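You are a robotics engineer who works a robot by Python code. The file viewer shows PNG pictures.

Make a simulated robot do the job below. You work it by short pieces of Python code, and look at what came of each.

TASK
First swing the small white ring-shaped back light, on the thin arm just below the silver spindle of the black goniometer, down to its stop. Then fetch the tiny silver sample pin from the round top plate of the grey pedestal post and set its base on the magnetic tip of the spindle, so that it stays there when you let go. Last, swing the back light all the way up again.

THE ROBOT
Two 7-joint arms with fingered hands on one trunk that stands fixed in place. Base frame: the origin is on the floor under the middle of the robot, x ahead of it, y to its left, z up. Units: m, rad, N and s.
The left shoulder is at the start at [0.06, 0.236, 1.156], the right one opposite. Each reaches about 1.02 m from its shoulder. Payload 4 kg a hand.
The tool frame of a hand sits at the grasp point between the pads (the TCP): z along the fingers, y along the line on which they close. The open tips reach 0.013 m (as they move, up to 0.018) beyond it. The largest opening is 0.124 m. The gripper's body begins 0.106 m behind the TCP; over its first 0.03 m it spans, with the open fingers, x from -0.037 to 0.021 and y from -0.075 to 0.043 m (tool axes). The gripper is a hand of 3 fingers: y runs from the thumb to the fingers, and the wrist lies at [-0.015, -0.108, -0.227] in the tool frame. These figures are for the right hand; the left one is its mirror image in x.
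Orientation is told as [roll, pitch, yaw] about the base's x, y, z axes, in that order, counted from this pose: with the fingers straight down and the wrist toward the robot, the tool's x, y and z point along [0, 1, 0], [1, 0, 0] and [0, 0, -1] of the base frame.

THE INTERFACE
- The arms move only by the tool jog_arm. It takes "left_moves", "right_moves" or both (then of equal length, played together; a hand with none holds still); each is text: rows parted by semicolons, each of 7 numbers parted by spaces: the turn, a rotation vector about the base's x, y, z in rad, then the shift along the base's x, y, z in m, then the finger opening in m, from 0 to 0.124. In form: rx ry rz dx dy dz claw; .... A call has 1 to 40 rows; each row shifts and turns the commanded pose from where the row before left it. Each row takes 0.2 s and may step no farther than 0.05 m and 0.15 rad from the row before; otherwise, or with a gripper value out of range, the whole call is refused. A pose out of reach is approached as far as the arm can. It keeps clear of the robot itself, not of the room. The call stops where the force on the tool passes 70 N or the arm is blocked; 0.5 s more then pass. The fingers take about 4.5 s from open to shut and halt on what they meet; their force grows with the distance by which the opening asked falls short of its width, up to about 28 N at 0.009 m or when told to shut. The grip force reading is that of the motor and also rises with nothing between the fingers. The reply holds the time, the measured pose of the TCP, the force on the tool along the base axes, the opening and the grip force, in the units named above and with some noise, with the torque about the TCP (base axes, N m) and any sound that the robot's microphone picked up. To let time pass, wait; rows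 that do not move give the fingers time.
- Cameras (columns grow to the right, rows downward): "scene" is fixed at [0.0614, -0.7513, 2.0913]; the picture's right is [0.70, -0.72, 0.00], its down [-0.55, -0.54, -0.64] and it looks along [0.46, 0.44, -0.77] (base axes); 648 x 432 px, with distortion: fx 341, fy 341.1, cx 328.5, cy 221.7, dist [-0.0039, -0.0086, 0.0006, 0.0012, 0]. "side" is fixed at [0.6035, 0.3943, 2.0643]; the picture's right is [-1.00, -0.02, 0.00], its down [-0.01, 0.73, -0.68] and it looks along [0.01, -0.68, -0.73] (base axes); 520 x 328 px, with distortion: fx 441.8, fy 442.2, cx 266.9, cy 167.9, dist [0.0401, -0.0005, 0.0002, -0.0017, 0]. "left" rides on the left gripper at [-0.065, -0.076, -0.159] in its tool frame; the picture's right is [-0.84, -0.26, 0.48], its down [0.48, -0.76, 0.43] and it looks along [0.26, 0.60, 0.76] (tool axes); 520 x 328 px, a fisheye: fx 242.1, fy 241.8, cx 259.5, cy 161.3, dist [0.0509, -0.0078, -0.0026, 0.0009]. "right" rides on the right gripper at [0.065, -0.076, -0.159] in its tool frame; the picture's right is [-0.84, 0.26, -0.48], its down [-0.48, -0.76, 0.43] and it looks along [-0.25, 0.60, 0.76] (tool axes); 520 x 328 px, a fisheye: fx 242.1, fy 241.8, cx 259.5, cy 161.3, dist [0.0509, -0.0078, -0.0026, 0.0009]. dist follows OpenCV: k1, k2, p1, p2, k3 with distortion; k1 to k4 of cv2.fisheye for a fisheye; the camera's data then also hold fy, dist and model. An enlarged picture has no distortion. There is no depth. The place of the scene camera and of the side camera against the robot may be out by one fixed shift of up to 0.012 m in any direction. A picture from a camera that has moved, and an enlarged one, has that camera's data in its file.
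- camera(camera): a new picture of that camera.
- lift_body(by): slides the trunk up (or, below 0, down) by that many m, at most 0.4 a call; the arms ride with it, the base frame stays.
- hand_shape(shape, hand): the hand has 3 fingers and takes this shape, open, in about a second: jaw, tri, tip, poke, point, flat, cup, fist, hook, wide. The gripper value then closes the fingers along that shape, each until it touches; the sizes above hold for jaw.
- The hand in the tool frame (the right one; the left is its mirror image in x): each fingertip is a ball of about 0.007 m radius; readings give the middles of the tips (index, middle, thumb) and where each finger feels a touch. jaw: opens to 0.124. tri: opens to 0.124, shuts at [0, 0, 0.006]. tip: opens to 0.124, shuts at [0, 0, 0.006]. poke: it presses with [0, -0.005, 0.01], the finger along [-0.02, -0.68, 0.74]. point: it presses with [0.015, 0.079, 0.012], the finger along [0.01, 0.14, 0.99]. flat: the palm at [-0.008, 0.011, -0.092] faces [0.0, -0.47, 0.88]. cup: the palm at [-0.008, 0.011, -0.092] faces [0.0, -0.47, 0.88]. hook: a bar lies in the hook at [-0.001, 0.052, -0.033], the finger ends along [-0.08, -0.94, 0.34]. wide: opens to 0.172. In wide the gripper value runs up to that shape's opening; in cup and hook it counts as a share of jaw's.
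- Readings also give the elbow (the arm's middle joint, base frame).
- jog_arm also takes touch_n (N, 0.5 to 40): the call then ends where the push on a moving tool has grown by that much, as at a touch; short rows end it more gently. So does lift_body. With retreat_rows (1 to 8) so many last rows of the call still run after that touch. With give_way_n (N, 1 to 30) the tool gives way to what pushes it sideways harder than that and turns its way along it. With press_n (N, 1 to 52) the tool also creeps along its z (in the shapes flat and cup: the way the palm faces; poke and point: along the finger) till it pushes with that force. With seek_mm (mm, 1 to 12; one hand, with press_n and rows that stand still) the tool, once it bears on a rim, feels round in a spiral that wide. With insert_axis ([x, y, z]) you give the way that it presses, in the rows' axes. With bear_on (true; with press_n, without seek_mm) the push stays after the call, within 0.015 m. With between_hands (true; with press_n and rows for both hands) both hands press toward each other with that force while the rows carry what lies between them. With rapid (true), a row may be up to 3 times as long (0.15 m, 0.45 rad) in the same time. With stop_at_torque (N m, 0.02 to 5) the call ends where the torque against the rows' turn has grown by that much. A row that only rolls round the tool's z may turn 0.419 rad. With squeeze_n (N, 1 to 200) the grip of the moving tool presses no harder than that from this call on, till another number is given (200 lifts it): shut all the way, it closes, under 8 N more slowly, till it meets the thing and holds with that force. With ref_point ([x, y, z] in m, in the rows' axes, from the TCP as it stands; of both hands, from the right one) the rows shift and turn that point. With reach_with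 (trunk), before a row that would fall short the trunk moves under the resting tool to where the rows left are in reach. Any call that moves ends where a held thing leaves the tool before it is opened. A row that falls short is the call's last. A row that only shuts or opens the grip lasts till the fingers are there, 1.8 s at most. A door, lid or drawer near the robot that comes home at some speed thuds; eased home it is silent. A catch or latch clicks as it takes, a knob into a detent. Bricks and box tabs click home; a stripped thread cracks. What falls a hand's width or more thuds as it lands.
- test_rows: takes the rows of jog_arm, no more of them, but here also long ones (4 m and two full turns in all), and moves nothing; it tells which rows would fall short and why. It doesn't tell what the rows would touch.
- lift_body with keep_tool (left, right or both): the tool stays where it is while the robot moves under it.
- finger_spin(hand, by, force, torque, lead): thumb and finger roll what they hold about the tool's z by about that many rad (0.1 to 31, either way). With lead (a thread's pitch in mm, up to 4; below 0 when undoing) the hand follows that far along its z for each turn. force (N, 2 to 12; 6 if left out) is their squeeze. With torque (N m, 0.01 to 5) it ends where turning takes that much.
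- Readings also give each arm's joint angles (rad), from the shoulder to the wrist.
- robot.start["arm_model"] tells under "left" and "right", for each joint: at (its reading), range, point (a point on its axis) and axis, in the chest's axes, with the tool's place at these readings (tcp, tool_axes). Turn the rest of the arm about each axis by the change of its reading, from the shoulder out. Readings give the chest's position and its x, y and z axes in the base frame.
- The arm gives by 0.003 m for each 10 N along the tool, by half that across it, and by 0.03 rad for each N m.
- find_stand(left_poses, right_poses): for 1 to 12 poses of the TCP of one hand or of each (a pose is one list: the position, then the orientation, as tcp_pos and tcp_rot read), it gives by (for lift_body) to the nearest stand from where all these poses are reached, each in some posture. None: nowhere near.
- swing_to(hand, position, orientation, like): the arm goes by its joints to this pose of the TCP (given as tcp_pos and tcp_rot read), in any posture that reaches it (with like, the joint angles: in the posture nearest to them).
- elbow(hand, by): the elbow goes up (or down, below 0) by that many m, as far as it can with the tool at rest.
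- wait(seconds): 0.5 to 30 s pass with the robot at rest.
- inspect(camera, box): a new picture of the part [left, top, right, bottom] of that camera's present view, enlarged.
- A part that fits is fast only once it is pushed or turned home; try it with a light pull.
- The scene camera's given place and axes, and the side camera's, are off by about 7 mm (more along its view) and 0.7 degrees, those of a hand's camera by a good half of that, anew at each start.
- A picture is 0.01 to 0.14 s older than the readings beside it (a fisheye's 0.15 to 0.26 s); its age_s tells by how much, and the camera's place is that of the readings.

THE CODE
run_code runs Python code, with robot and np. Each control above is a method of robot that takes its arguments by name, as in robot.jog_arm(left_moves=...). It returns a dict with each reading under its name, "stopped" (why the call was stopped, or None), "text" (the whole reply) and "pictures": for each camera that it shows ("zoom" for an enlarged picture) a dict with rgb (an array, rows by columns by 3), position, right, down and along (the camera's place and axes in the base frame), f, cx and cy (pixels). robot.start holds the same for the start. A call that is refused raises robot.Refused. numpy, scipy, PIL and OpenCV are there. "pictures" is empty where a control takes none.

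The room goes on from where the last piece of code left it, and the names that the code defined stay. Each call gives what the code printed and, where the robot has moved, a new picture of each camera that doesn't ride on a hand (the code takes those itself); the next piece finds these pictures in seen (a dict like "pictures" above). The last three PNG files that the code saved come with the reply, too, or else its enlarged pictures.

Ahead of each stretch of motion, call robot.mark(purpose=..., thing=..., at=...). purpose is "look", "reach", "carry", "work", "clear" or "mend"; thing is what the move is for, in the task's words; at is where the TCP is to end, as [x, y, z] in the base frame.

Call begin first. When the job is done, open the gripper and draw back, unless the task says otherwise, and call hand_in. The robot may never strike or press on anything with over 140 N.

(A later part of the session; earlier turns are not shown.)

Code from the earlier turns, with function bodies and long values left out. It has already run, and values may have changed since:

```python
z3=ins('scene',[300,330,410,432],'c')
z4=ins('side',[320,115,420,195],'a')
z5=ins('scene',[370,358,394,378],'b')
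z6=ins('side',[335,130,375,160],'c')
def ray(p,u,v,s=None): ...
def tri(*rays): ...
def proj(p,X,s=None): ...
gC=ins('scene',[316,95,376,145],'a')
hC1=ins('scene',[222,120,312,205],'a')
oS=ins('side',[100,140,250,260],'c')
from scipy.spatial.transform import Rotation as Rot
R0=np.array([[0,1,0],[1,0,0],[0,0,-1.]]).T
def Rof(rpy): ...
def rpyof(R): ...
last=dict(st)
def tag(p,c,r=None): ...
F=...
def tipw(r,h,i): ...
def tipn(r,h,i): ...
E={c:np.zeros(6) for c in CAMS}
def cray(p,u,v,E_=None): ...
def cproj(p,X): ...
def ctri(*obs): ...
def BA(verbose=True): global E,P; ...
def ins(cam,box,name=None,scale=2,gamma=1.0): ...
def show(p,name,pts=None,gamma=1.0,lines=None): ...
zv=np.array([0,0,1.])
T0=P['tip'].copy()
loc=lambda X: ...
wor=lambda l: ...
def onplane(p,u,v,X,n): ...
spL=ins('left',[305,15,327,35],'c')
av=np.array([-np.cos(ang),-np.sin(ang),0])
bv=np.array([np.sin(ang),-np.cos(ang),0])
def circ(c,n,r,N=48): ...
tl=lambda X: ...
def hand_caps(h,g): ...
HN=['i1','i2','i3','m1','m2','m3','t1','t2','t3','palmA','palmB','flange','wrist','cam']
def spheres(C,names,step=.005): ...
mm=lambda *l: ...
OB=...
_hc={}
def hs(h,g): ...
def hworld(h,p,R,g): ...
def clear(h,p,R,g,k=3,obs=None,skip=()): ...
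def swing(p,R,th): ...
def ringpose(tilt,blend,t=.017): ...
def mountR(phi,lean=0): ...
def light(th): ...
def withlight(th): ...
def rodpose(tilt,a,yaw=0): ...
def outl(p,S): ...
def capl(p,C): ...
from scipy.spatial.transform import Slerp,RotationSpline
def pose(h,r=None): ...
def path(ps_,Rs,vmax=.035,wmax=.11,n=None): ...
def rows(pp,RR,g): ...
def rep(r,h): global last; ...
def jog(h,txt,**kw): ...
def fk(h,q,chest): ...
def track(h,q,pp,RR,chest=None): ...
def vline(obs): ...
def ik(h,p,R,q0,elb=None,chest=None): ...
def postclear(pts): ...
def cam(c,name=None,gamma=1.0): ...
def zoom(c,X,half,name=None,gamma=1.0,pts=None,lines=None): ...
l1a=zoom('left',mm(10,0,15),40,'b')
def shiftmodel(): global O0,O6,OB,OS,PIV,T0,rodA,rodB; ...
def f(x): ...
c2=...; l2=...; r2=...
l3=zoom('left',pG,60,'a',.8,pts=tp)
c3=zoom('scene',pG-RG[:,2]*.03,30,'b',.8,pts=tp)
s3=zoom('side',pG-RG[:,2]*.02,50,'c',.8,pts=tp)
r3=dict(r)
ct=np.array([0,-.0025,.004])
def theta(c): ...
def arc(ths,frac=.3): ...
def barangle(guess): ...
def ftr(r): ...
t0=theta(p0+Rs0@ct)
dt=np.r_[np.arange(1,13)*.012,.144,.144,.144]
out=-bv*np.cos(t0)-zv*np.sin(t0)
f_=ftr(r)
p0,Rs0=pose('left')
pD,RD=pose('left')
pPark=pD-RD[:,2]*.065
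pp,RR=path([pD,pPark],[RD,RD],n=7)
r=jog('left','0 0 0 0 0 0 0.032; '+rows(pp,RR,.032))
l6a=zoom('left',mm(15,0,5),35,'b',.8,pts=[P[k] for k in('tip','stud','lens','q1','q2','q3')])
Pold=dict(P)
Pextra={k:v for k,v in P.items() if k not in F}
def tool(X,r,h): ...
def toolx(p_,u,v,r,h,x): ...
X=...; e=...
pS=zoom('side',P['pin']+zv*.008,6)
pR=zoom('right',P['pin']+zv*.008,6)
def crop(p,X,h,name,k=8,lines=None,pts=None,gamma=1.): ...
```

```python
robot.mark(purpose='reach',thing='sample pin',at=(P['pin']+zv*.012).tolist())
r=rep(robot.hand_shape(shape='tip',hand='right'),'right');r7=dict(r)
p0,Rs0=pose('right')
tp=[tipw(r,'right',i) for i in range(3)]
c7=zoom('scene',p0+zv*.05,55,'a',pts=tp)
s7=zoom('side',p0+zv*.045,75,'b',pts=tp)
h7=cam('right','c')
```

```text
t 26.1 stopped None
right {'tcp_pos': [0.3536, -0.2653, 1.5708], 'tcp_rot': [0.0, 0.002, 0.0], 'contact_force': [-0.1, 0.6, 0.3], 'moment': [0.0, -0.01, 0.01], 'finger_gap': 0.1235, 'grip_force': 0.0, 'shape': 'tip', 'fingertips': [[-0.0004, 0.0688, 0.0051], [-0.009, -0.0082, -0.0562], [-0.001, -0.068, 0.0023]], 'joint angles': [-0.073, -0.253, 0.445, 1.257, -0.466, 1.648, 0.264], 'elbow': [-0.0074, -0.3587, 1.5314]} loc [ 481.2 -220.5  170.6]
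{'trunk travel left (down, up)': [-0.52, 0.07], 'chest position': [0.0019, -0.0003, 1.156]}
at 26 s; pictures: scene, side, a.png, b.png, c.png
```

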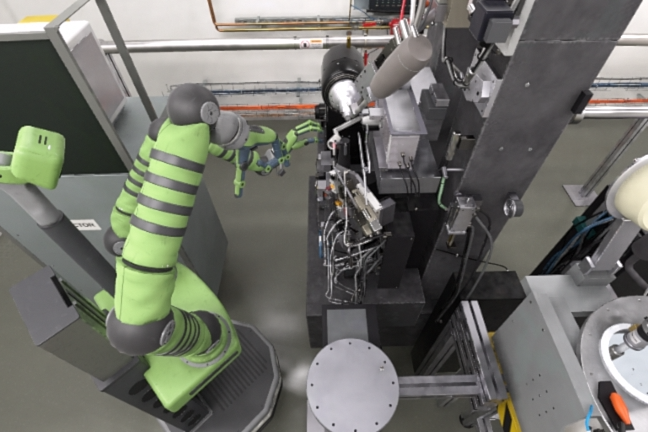

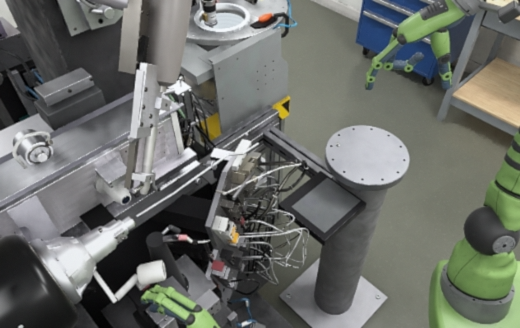

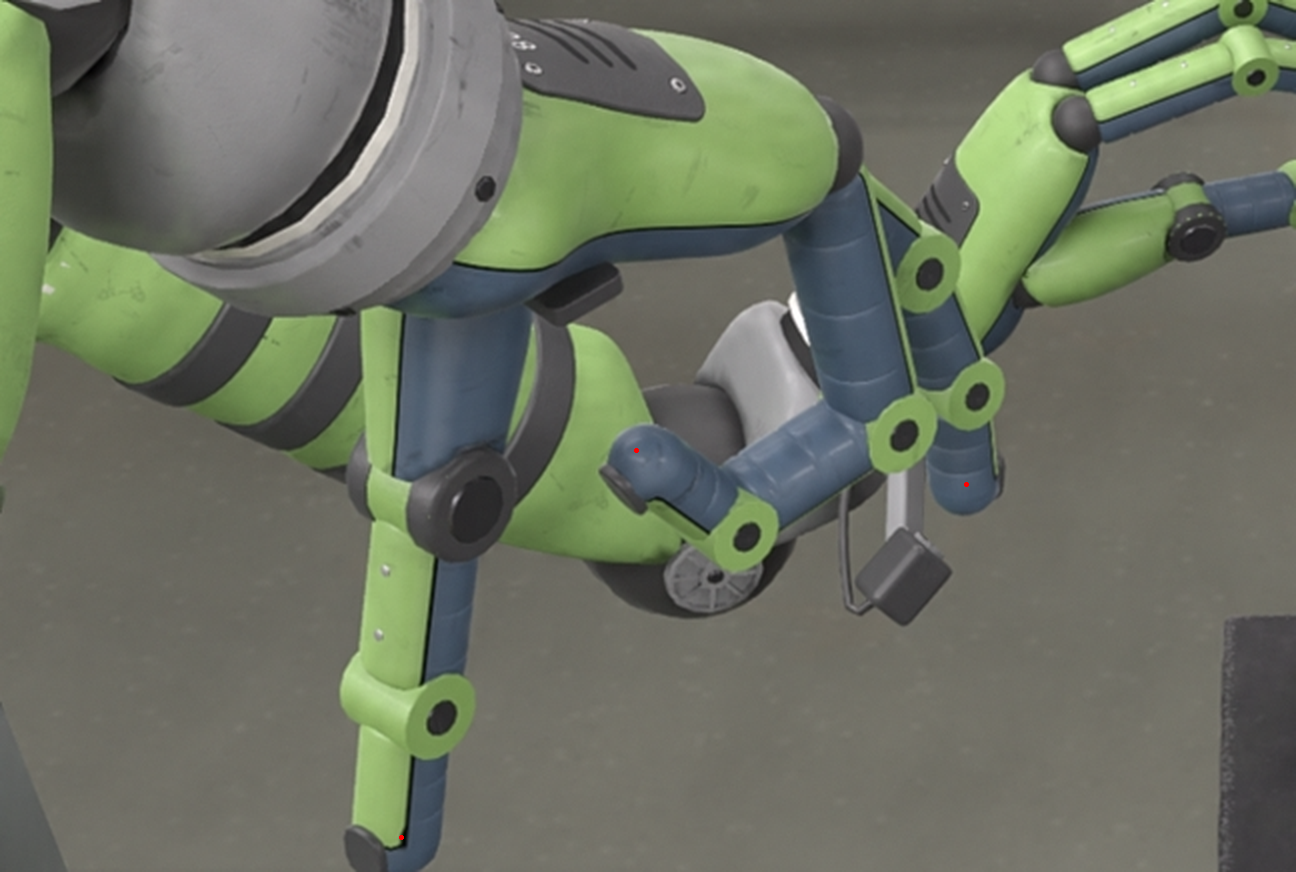

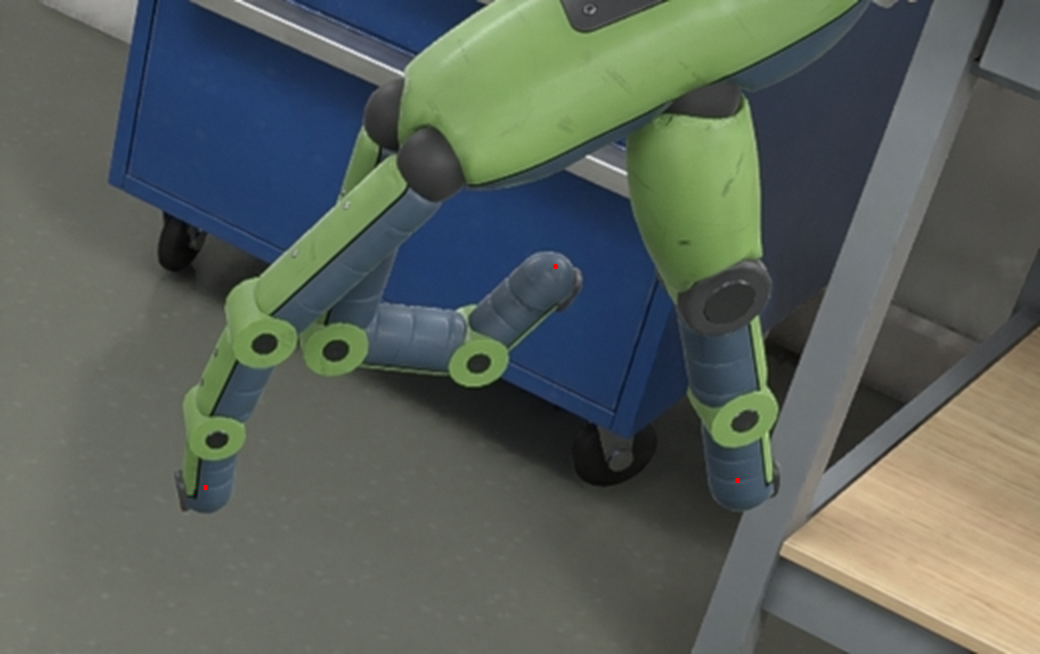

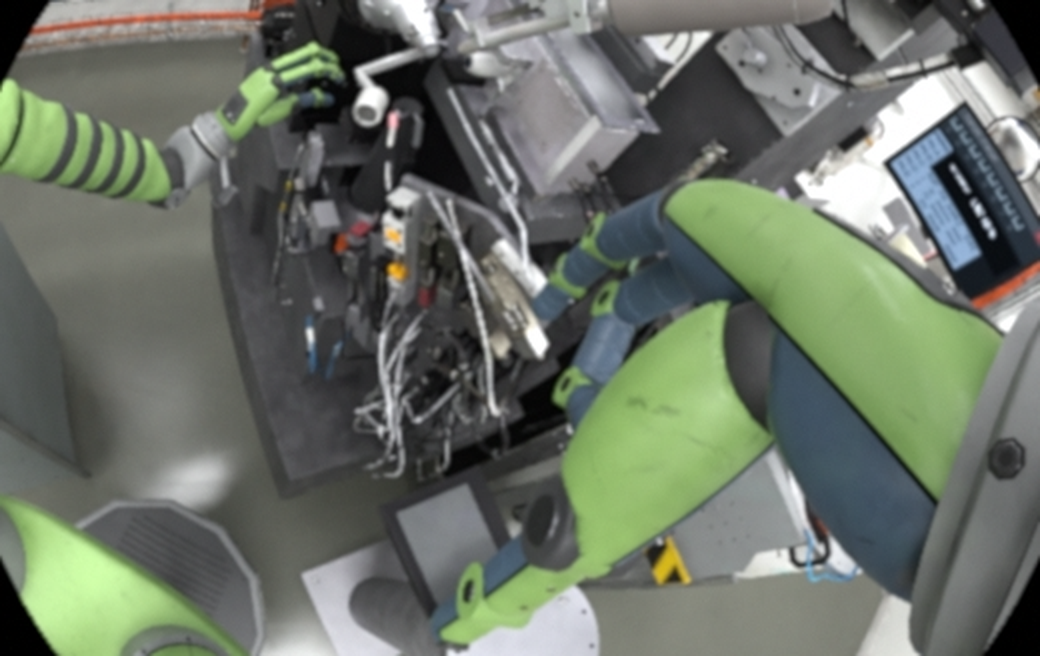

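```python
print(toolx(c7,903,435,r7,'right',-.02),toolx(s7,336,350,r7,'right',-.002),toolx(c7,746,538,r7,'right',-.018),toolx(s7,479,363,r7,'right',-.002))
_old=hand_caps
def hand_caps(h,g):
    V=lambda *a:np.array(a,float);C=_old('right',g);y=g/2+.007
    ip=np.interp(y,[0,.017,.023,.069],[.010,-.006,-.0116,-.058]);mc=np.interp(y,[0,.017,.023,.069],[.004,-.0077,-.0117,-.043])
    th=[V(.008,-.025,-.11),V(.004,mc,-.06),V(.002,ip,-.019),V(0,-y,.0075)]
    C[6:9]=[(th[0],th[1],.016),(th[1],th[2],.0105),(th[2],th[3],.008)]
    if h=='right':
        q=[C[0][0],C[1][0]*[.6,1,1],C[2][0]*[.3,1,1],C[2][1]*[0,1,1]];q[3][2]=.005
        C[0:3]=[(q[0],q[1],.011),(q[1],q[2],.0095),(q[2],q[3],.0075)]
        m=[V(-.012,.04,-.097),V(-.011,.044,-.036),V(-.010,.006,-.038),V(-.009,-.008,-.056)]
        C[3:6]=[(m[0],m[1],.011),(m[1],m[2],.0095),(m[2],m[3],.008)]
    else: C=[(a*[-1,1,1],b*[-1,1,1],r) for a,b,r in C]
    return C
_hc.clear()
OB['nozbar']=(mm(25,22,61),mm(100,45,165),.009);OB['noz']=(mm(44,12,37),mm(139,52,158),.009)
OS,ON=spheres(list(OB.values()),list(OB))
def allobs():
    S,N=withlight(.524);SL,NL=hworld('left',*pose('left'),.031)
    _,_,pts=fk('left',last['left_joint angles'],np.array(last['chest position']));SA,NA=spheres([(pts[3],pts[5],.06)],['Larm'])
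    return np.r_[S,SL,SA],N+['L']*len(NL)+NA
OA=allobs()
gc=np.array([0,0,.005])
def grel(ty,lean=5): return Rot.from_rotvec([0,np.radians(ty),0]).as_matrix()@Rot.from_rotvec([np.radians(lean),0,0]).as_matrix()
qR0=np.array(last['right_joint angles'])
for ty in(-60,-45,30,40,50,60):
    S,N=hworld('right',-(R0@grel(ty))@gc+[0,0,.0085],R0@grel(ty),.012);hh=S[:,2]-S[:,3];low=sorted({n:round(1000*min(h for h,m in zip(hh,N) if m==n)) for n in HN}.items(),key=lambda x:x[1])[:5]
    res=[]
    for phi in range(-130,150,10):
        R=mountR(np.radians(phi))@grel(ty);p=T0+av*.008-R@gc
        c1=clear('right',p,R,.010,3,OA,skip=('sp1','sp2','stud'));c2=clear('right',p+av*.006,R,.024,1,OA,skip=('sp1','sp2','stud'))
        res.append((min(c1[0][0],c2[0][0]),phi,c1,c2))
    print('ty',ty,low);print('  ',[(r[1],r[0]) for r in res if r[0]>6])
    for r_ in sorted(res,key=lambda r:-r[0])[:2]: print('   ',r_)
```

```text
[-20.   41.2 -35.9] [ -2.   43.  -36.3] [-18.    4.9 -32.9] [ -2.    6.5 -32.7]
ty -60 [('i3', 0), ('t3', 0), ('i2', 3), ('t2', 8), ('i1', 13)]
   [(-110, 8), (-100, 13), (-90, 11), (-80, 10)]
    (13, -100, [(13, 'cam', 'L'), (26, 't1', 'pink'), (26, 'i2', 'noz')], [(19, 'cam', 'L')])
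    (11, -90, [(11, 'cam', 'L'), (19, 'm1', 'nozpin'), (21, 'm1', 'noz')], [(17, 'cam', 'L')])
ty -45 [('i3', 0), ('t3', 0), ('i2', 6), ('t2', 14), ('i1', 23)]
   [(-90, 12)]
    (12, -90, [(12, 'm1', 'noz'), (15, 'm1', 'nozpin'), (15, 'm1', 'nozblk')], [(12, 'm1', 'noz')])
    (4, -80, [(5, 'm1', 'noz'), (7, 'm1', 'nozblk'), (8, 'm1', 'nozpin')], [(4, 'm1', 'nozblk')])
ty 30 [('t3', -1), ('i3', 0), ('i2', 11), ('t2', 20), ('m1', 24)]
   [(120, 10), (130, 11)]
    (11, 130, [(18, 't2', 'noz'), (18, 'i1', 'pink'), (24, 'i1', 'pink2')], [(11, 't2', 'noz')])
    (10, 120, [(13, 'i1', 'pink'), (19, 'i1', 'pink2'), (20, 't2', 'noz')], [(10, 'i1', 'pink')])
ty 40 [('t3', -1), ('i3', 0), ('i2', 10), ('t2', 18), ('m1', 19)]
   [(120, 12), (130, 12), (140, 8)]
    (12, 120, [(15, 'i1', 'pink'), (22, 'i1', 'pink2'), (22, 't2', 'noz')], [(12, 'i1', 'pink')])
    (12, 130, [(19, 't2', 'noz'), (22, 'i1', 'pink'), (28, 'i1', 'pink2')], [(12, 't2', 'noz')])
ty 50 [('i3', 0), ('t3', 0), ('i2', 9), ('m1', 13), ('m2', 14)]
   [(110, 7), (120, 15), (130, 13), (140, 9)]
    (15, 120, [(19, 'i1', 'pink'), (24, 't2', 'noz'), (25, 'i1', 'pink2')], [(15, 'i1', 'pink')])
    (13, 130, [(21, 't2', 'noz'), (27, 'i1', 'pink'), (29, 't3', 'lens')], [(13, 't2', 'noz')])
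ty 60 [('i3', 0), ('t3', 0), ('m1', 6), ('i2', 8), ('m2', 8)]
   [(110, 10), (120, 18), (130, 15), (140, 11)]
    (18, 120, [(23, 'i1', 'pink'), (27, 't2', 'noz'), (30, 'i1', 'pink2')], [(18, 't3', 'noz')])
    (15, 130, [(23, 't2', 'noz'), (29, 't3', 'lens'), (32, 'i1', 'pink')], [(15, 't2', 'noz')])
at 26 s; pictures: none, as the robot has not moved
```

```python
for ty in(-45,-50,-55):
  for phi in(-100,-95,-90,-85):
    R=mountR(np.radians(phi))@grel(ty);p=T0+av*.008-R@gc
    print(ty,phi,rpyof(R).round(2),clear('right',p,R,.010,4,OA,skip=('sp1','sp2','stud')),clear('right',p+av*.02,R,.01,2,OA,skip=('sp1','sp2','stud')),(loc(p+R@[-.015,-.108,-.227])*1000).round())
TY=-50
RM=mountR(np.radians(-93))@grel(TY);pM=T0+av*.008-RM@gc
print('pinch line', (R0@grel(TY))@np.array([0,.026,-.0025]))
for yaw in(-30,0,20,40,60,90):
    RP=Rot.from_rotvec([0,0,np.radians(yaw)]).as_matrix()@R0@grel(TY);pP=P['pin']+zv*.008-RP@gc
    p0,Rs0=pose('right');pp,RR=path([p0,pP+zv*.05],[Rs0,RP]);tr_=track('right',qR0,pp,RR);q,pts=tr_[-1]
    pp2,RR2=path([pP+zv*.05,np.array([.47,-.45,1.36]),pM+av*.04-bv*.08,pM],[RP,Slerp([0,1],Rot.from_matrix([RP,RM]))(.4).as_matrix(),RM,RM]);tr2=track('right',q,pp2,RR2)
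    print(yaw,'rot',Rot.from_matrix(RM@RP.T).magnitude().round(2),q.round(2),pts[3].round(2),pts[5].round(2),'| mount',tr2[-1][0].round(2),tr2[-1][1][3].round(2))
    print('    ',robot.test_rows(right_moves=rows(pp,RR,.03))['text'][:150])
```

```text
-45 -100 [-1.86 -1.44  1.85] [(3, 'flange', 'wbox'), (17, 'flange', 'pink3'), (19, 'm1', 'noz'), (21, 'flange', 'plate')] [(3, 'flange', 'wbox'), (8, 'flange', 'bar')] [ 189. -142. -114.]
-45 -95 [-1.18 -1.5   1.18] [(14, 'flange', 'wbox'), (16, 'm1', 'noz'), (19, 'm1', 'nozpin'), (19, 'm1', 'nozblk')] [(11, 'i2', 'noz'), (11, 'flange', 'bar')] [ 189. -151. -101.]
-45 -90 [ 0.   -1.48 -0.  ] [(12, 'm1', 'noz'), (15, 'm1', 'nozpin'), (15, 'm1', 'nozblk'), (24, 'flange', 'wbox')] [(8, 'i2', 'noz'), (12, 'm1', 'nozblk')] [ 189. -159.  -87.]
-45 -85 [ 0.39 -1.41 -0.39] [(9, 'm1', 'noz'), (11, 'm1', 'nozblk'), (11, 'm1', 'nozpin'), (22, 'm1', 'nozbar')] [(6, 'i2', 'noz'), (7, 'm1', 'nozblk')] [ 189. -166.  -73.]
-50 -100 [-1.97 -1.45  1.87] [(14, 'flange', 'wbox'), (19, 'flange', 'pink3'), (22, 'm1', 'noz'), (24, 't1', 'pink')] [(10, 'flange', 'wbox'), (14, 'i2', 'noz')] [ 174. -157. -116.]
-50 -95 [-1.22 -1.51  1.13] [(18, 'm1', 'noz'), (20, 'm1', 'nozpin'), (22, 'm1', 'nozblk'), (24, 'flange', 'wbox')] [(11, 'i2', 'noz'), (19, 'm1', 'nozblk')] [ 174. -166. -102.]
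-50 -90 [ 0.   -1.48 -0.09] [(15, 'm1', 'noz'), (16, 'm1', 'nozpin'), (18, 'm1', 'nozblk'), (28, 'm1', 'nozbar')] [(9, 'i2', 'noz'), (14, 'm1', 'nozblk')] [ 174. -175.  -87.]
-50 -85 [ 0.35 -1.41 -0.44] [(12, 'm1', 'noz'), (12, 'm1', 'nozpin'), (14, 'm1', 'nozblk'), (24, 'm1', 'nozbar')] [(7, 'i2', 'noz'), (10, 'm1', 'nozblk')] [ 174. -182.  -72.]
-55 -100 [-2.08 -1.46  1.9 ] [(22, 'flange', 'pink3'), (25, 'm1', 'noz'), (25, 't1', 'pink'), (25, 'flange', 'wbox')] [(15, 'i2', 'noz'), (19, 'flange', 'wbox')] [ 158. -170. -119.]
-55 -95 [-1.27 -1.52  1.09] [(21, 'm1', 'noz'), (22, 'm1', 'nozpin'), (25, 'm1', 'nozblk'), (26, 'cam', 'L')] [(12, 'i2', 'noz'), (21, 'm1', 'nozblk')] [ 158. -180. -103.]
-55 -90 [ 0.   -1.48 -0.17] [(18, 'm1', 'nozpin'), (18, 'm1', 'noz'), (21, 'm1', 'nozblk'), (27, 'cam', 'L')] [(10, 'i2', 'noz'), (17, 'm1', 'nozblk')] [ 158. -188.  -87.]
-55 -85 [ 0.31 -1.4  -0.48] [(13, 'm1', 'nozpin'), (15, 'm1', 'noz'), (17, 'm1', 'nozblk'), (25, 'm1', 'nozbar')] [(8, 'i2', 'noz'), (12, 'm1', 'nozblk')] [ 158. -195.  -71.]
pinch line [0.0261 0.0002 0.0001]
Traceback (most recent call last):
  File "code39", line 12, in <module>
    print(yaw,'rot',Rot.from_matrix(RM@RP.T).magnitude().round(2),q.round(2),pts[3].round(2),pts[5].round(2),'| mount',tr2[-1][0].round(2),tr2[-1][1][3].round(2))
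                    ^^^^^^^^^^^^^^^^^^^^^^^^^^^^^^^^^^^^^^^^^^
AttributeError: 'float' object has no attribute 'round'
at 26 s; pictures: none, as the robot has not moved
```

```python
TY=-52
RM=mountR(np.radians(-94))@grel(TY);pM=T0+av*.008-RM@gc
for yaw in(-30,0,20,40,60,90):
    RP=Rot.from_rotvec([0,0,np.radians(yaw)]).as_matrix()@R0@grel(TY);pP=P['pin']+zv*.008-RP@gc
    p0,Rs0=pose('right');pp,RR=path([p0,pP+zv*.05],[Rs0,RP]);tr_=track('right',qR0,pp,RR);q,pts=tr_[-1]
    pp2,RR2=path([pP+zv*.05,np.array([.47,-.45,1.36]),pM+av*.04-bv*.08,pM],[RP,Slerp([0,1],Rot.from_matrix([RP,RM]))(.4).as_matrix(),RM,RM]);tr2=track('right',q,pp2,RR2)
    print(yaw,'rot',round(Rot.from_matrix(RM@RP.T).magnitude(),2),q.round(2),pts[3].round(2),pts[5].round(2),'| mount',tr2[-1][0].round(2),tr2[-1][1][3].round(2))
    print('    ',robot.test_rows(right_moves=rows(pp,RR,.03))['text'][:150].split('\n')[0])
wS=ins('side',[190,130,370,300],'a',gamma=.7)
wC=ins('scene',[295,160,410,330],'b',gamma=.7)
wR=ins('right',[150,85,290,250],'c',gamma=.7)
```

```text
-30 rot 1.99 [ 0.46  0.1  -0.02  2.23 -1.85  1.    1.11] [ 0.13 -0.4   1.51] [ 0.4  -0.45  1.25] | mount [-0.02  0.7   0.47  1.62 -3.12  1.34  2.28] [ 0.34 -0.31  1.43]
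     every row is in reach
0 rot 1.74 [ 0.34 -0.1  -0.32  2.42 -2.52  0.58  1.26] [ 0.06 -0.38  1.53] [ 0.29 -0.47  1.25] | mount [-0.18  0.67  0.24  1.62 -3.05  1.33  2.4 ] [ 0.33 -0.28  1.45]
     every row is in reach
20 rot 1.63 [-0.46 -0.45 -1.13  2.43 -2.64  0.4   0.81] [-0.07 -0.46  1.46] [ 0.24 -0.51  1.25] | mount [-0.6   0.68 -0.36  1.62 -2.87  1.28  2.68] [ 0.3  -0.2   1.47]
     every row is in reach
40 rot 1.58 [-0.46 -0.63 -1.21  2.33 -1.13  0.03 -1.06] [-0.12 -0.47  1.42] [ 0.2  -0.57  1.25] | mount [ 0.14  0.78  0.73  1.62 -0.07 -1.33 -1.01] [ 0.36 -0.34  1.4 ]
     every row is in reach
60 rot 1.58 [-0.74 -1.15 -1.14  2.16 -0.92  0.65 -1.68] [-0.18 -0.55  1.23] [ 0.18 -0.64  1.25] | mount [-0.39  0.66 -0.06  1.62  0.18 -1.31 -0.61] [ 0.32 -0.24  1.46]
     every row is in reach
90 rot 1.69 [-0.98 -1.33 -1.09  1.83 -0.7   1.27 -2.18] [-0.12 -0.59  1.15] [ 0.2  -0.74  1.25] | mount [-0.96  0.88 -0.94  1.62  0.46 -1.16 -0.13] [ 0.27 -0.09  1.46]
     every row is in reach
at 26 s; pictures: scene, side, a.png, b.png, c.png
```

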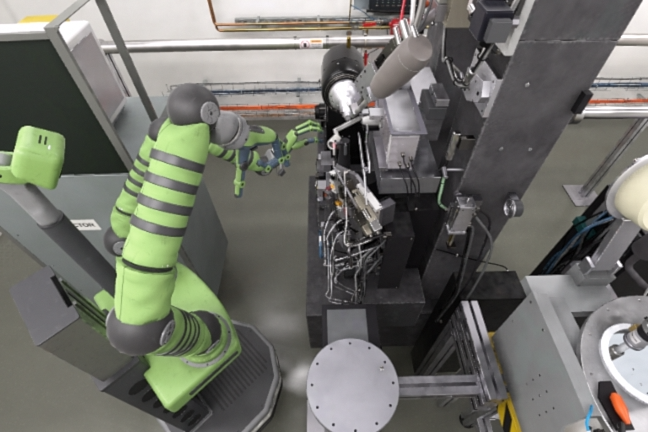

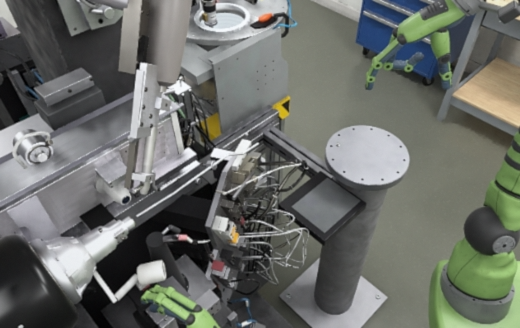

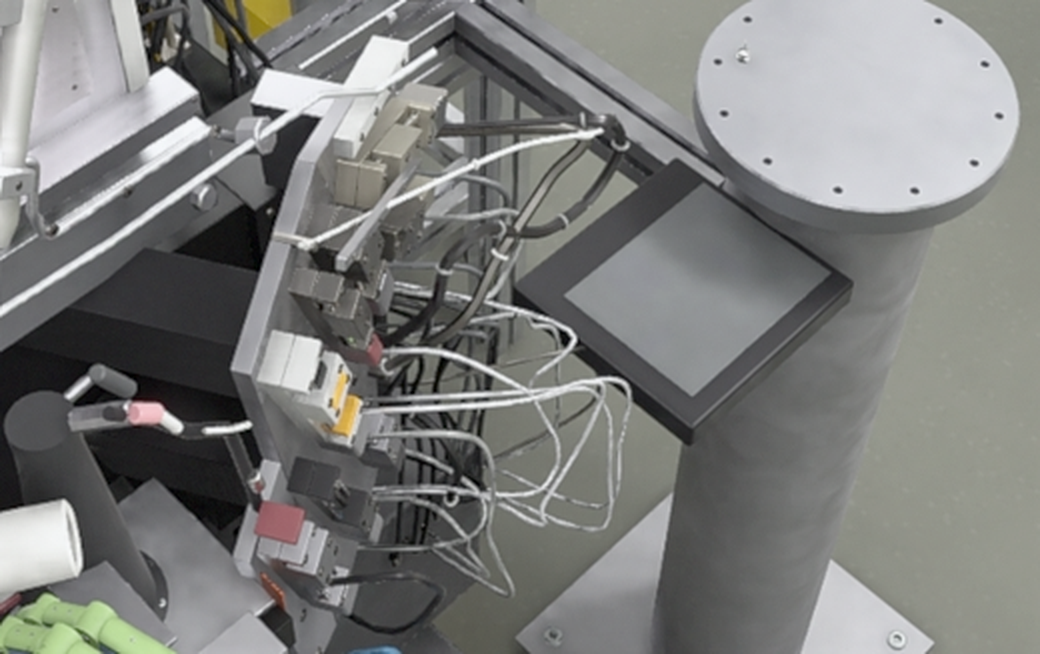

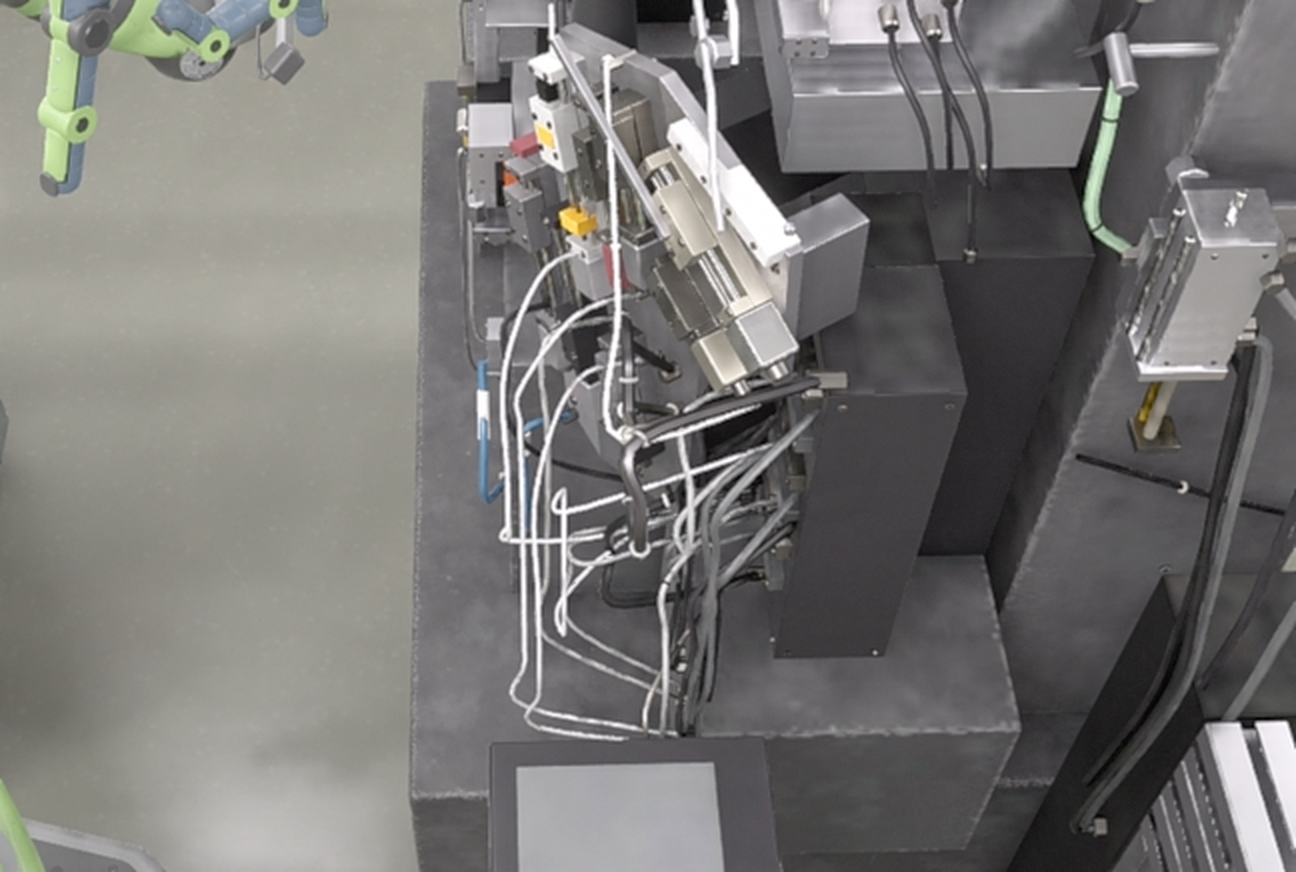

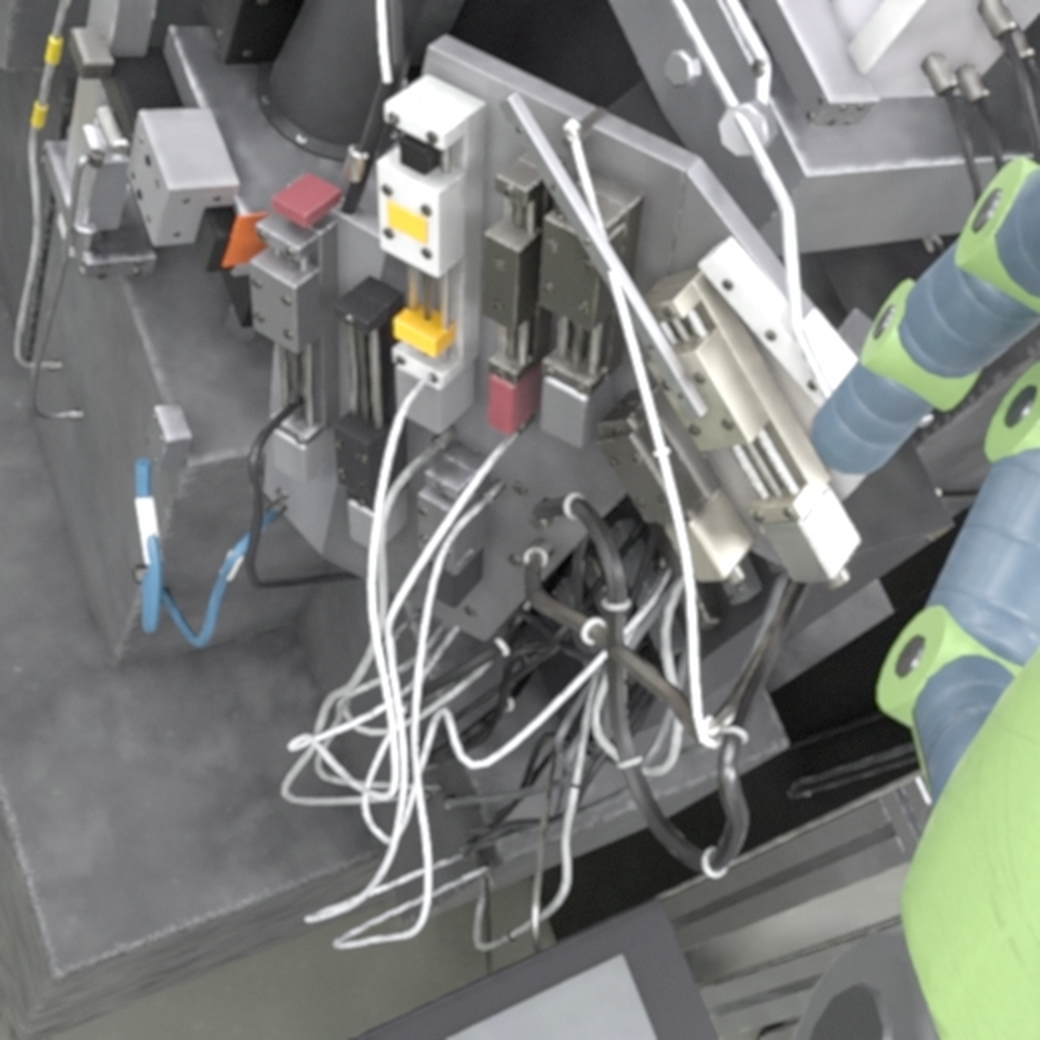

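```python
for k,v in {'tie':[(wS,604,130),(wC,627,434),(wR,712,738)],'loop':[(wS,627,390),(wC,515,695),(wR,310,918)],'wmid':[(wS,425,196),(wC,615,245),(wR,661,453)],'rodend':[(wS,435,52),(wC,720,228)],'wplug':[(wS,362,411),(wC,575,254),(wR,428,378)]}.items():
    P[k],e=ctri(*v);print(k,P[k],(loc(P[k])*1000).round(),e)
OB['wire']=(P['wire'],P['wmid'],.004);OB['wire2']=(P['wmid'],P['tie'],.008);OB['wire3']=(P['wplug'],P['loop'],.02)
OS,ON=spheres(list(OB.values()),list(OB));OA=allobs()
RP=Rot.from_rotvec([0,0,np.radians(65)]).as_matrix()@R0@grel(TY);pP=P['pin']+zv*.008-RP@gc
p0,Rs0=pose('right');pp,RR=path([p0,pP+zv*.04],[Rs0,RP])
print(len(pp),min(clear('right',p,R,.124,1,OA) for p,R in zip(pp,RR)))
t=robot.test_rows(right_moves=rows(pp,RR,.03))['text'];print(t)
if t.startswith('every'):
    robot.mark(purpose='reach',thing='sample pin',at=pP.tolist())
    r=jog('right',rows(pp,RR,.028));r8=dict(r)
    tp=[tipw(r,'right',i) for i in(0,2)]
    h8=cam('right','a')
    h8a=zoom('right',P['pin']+zv*.01,22,'b',pts=[P['pin']])
    c8=zoom('scene',P['pin']+zv*.02,18,'c',pts=tp+[P['pin']])
```

```text
tie [ 0.5268 -0.3738  1.2454] [ 435.  -21. -155.] [0.0051, 0.0046, 0.0018]
loop [ 0.4778 -0.3282  0.9677] [ 438.  -88. -433.] [0.0283, 0.019, 0.0349]
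wmid [ 0.626  -0.2938  1.2695] [ 309.   -8. -131.] [0.0097, 0.0105, 0.0106]
rodend [ 0.6307 -0.3553  1.3309] [349.  39. -69.] [0.0004, 0.0004]
wplug [ 0.6725 -0.2077  1.1607] [ 215.  -36. -239.] [0.002, 0.0022, 0.0006]
24 [(121, 'i3', 'wire2')]
every row is in reach
right fingertips at the last pose, as now bent (base frame): [[0.411, -0.592, 1.081], [0.338, -0.637, 1.129], [0.343, -0.712, 1.09]]
t 31.9 stopped None
right {'tcp_pos': [0.3759, -0.6503, 1.0865], 'tcp_rot': [-0.905, 0.054, 1.07], 'contact_force': [0.9, 0.8, -0.1], 'moment': [-0.01, 0.02, 0.01], 'finger_gap': 0.0261, 'grip_force': 0.1, 'shape': 'tip', 'fingertips': [[0.0006, 0.0207, 0.0041], [-0.0096, -0.0077, -0.0584], [0.0008, -0.0207, 0.0086]], 'joint angles': [-0.771, -1.216, -1.145, 2.122, -0.873, 0.757, -1.796], 'elbow': [-0.1788, -0.554, 1.205]} loc [ 737.6   67.5 -313.7]
{"right joints allow a turn about the tool's z of": [1.92, -3.316], 'trunk travel left (down, up)': [-0.52, 0.07], 'chest position': [0.001, -0.0028, 1.1561]}
at 32 s; pictures: scene, side, a.png, b.png, c.png
```

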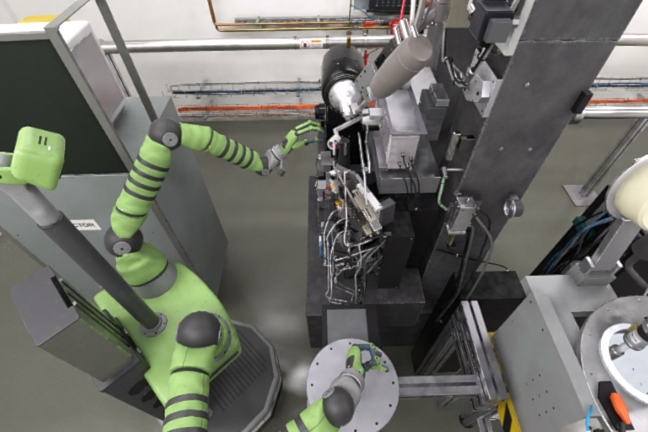

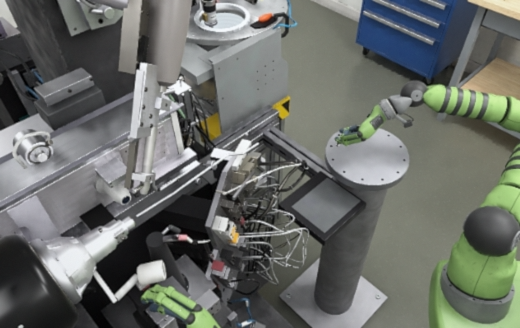

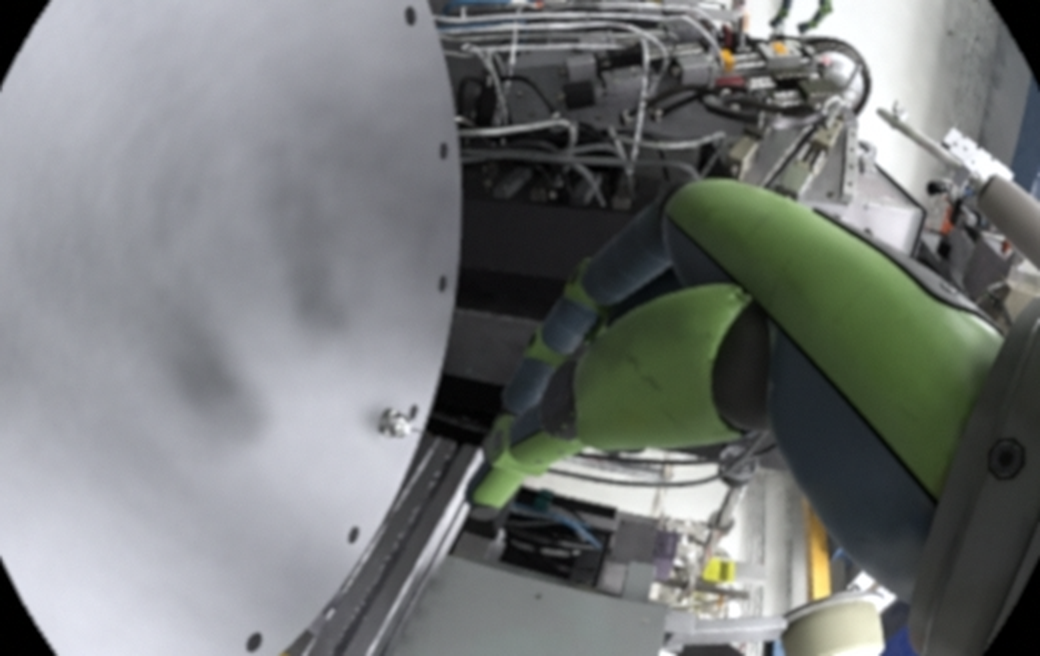

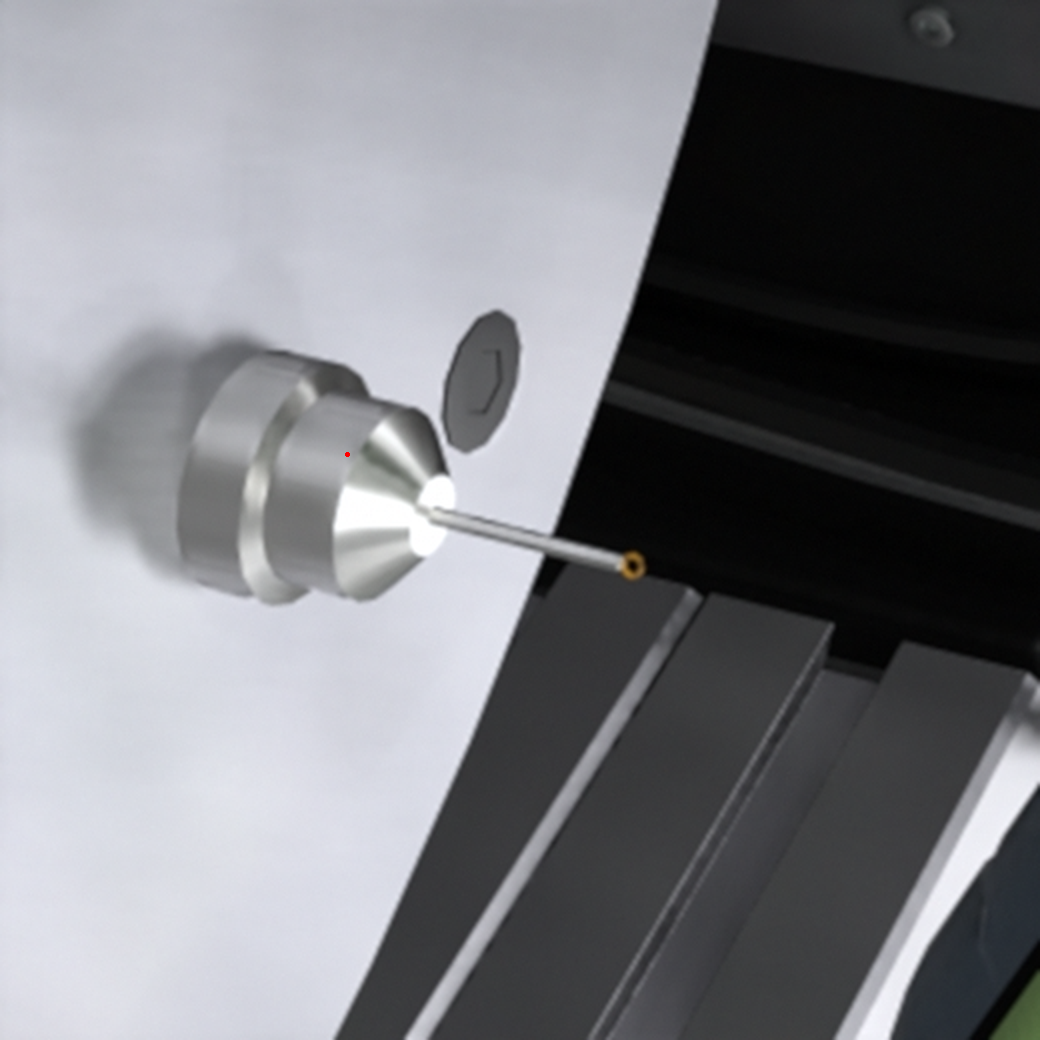

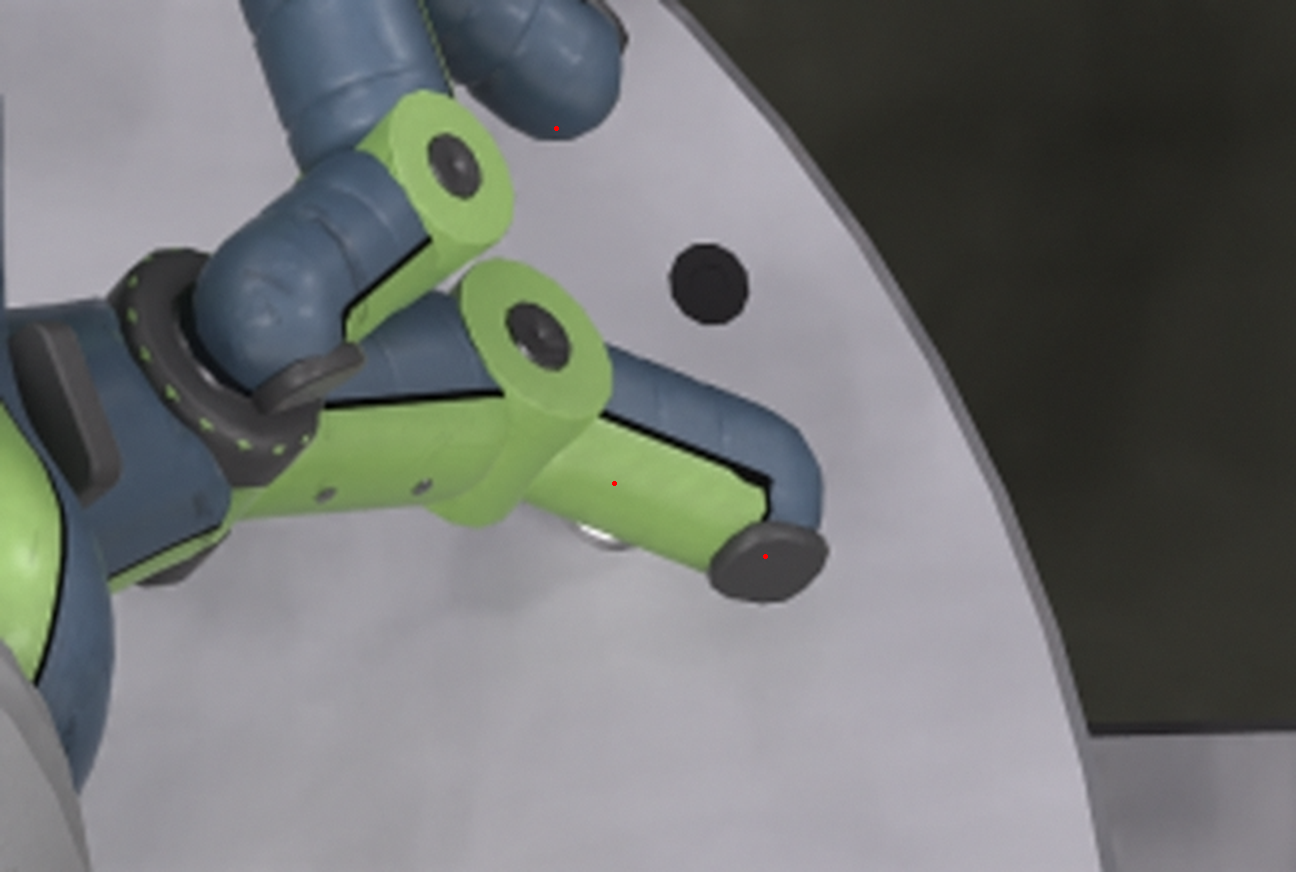

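```python
s8=zoom('side',P['pin']+zv*.04,20,'a',pts=tp+[P['pin']])
h8b=zoom('right',np.mean(tp,0),45,'b',.7,pts=tp)
h8c=ins('right',[130,50,260,300],'c')
print([cproj(s8,X) for X in tp],[cproj(h8b,X) for X in tp],[cproj(h8c,P[k]) for k in('h1','h2')])
for p in(z5,z3,c8,gC,hC1,z6,z4,s8,pS): print(p['cam'],p['f'],p['cx'],p['cy'])
```

```text
[array([486.3701, 395.2111]), array([589.798 , 195.5879])] [array([618.2132, 222.4782]), array([421.1686, 778.018 ])] [array([497.8369, 847.6005]), array([ 237.0189, 1143.1088])]
scene 5182.4 -488.3 -2005.0
scene 1452.6 211.5 -461.2
scene 5182.4 -503.1 -1989.7
scene 2971.3 172.0 1104.9
scene 1746.3 639.6 521.8
side 4821.0 -700.4 413.2
side 1811.6 -162.0 216.4
side 5566.2 -647.9 564.8
side 6919.6 -853.3 553.3
at 32 s; pictures: a.png, b.png, c.png
```

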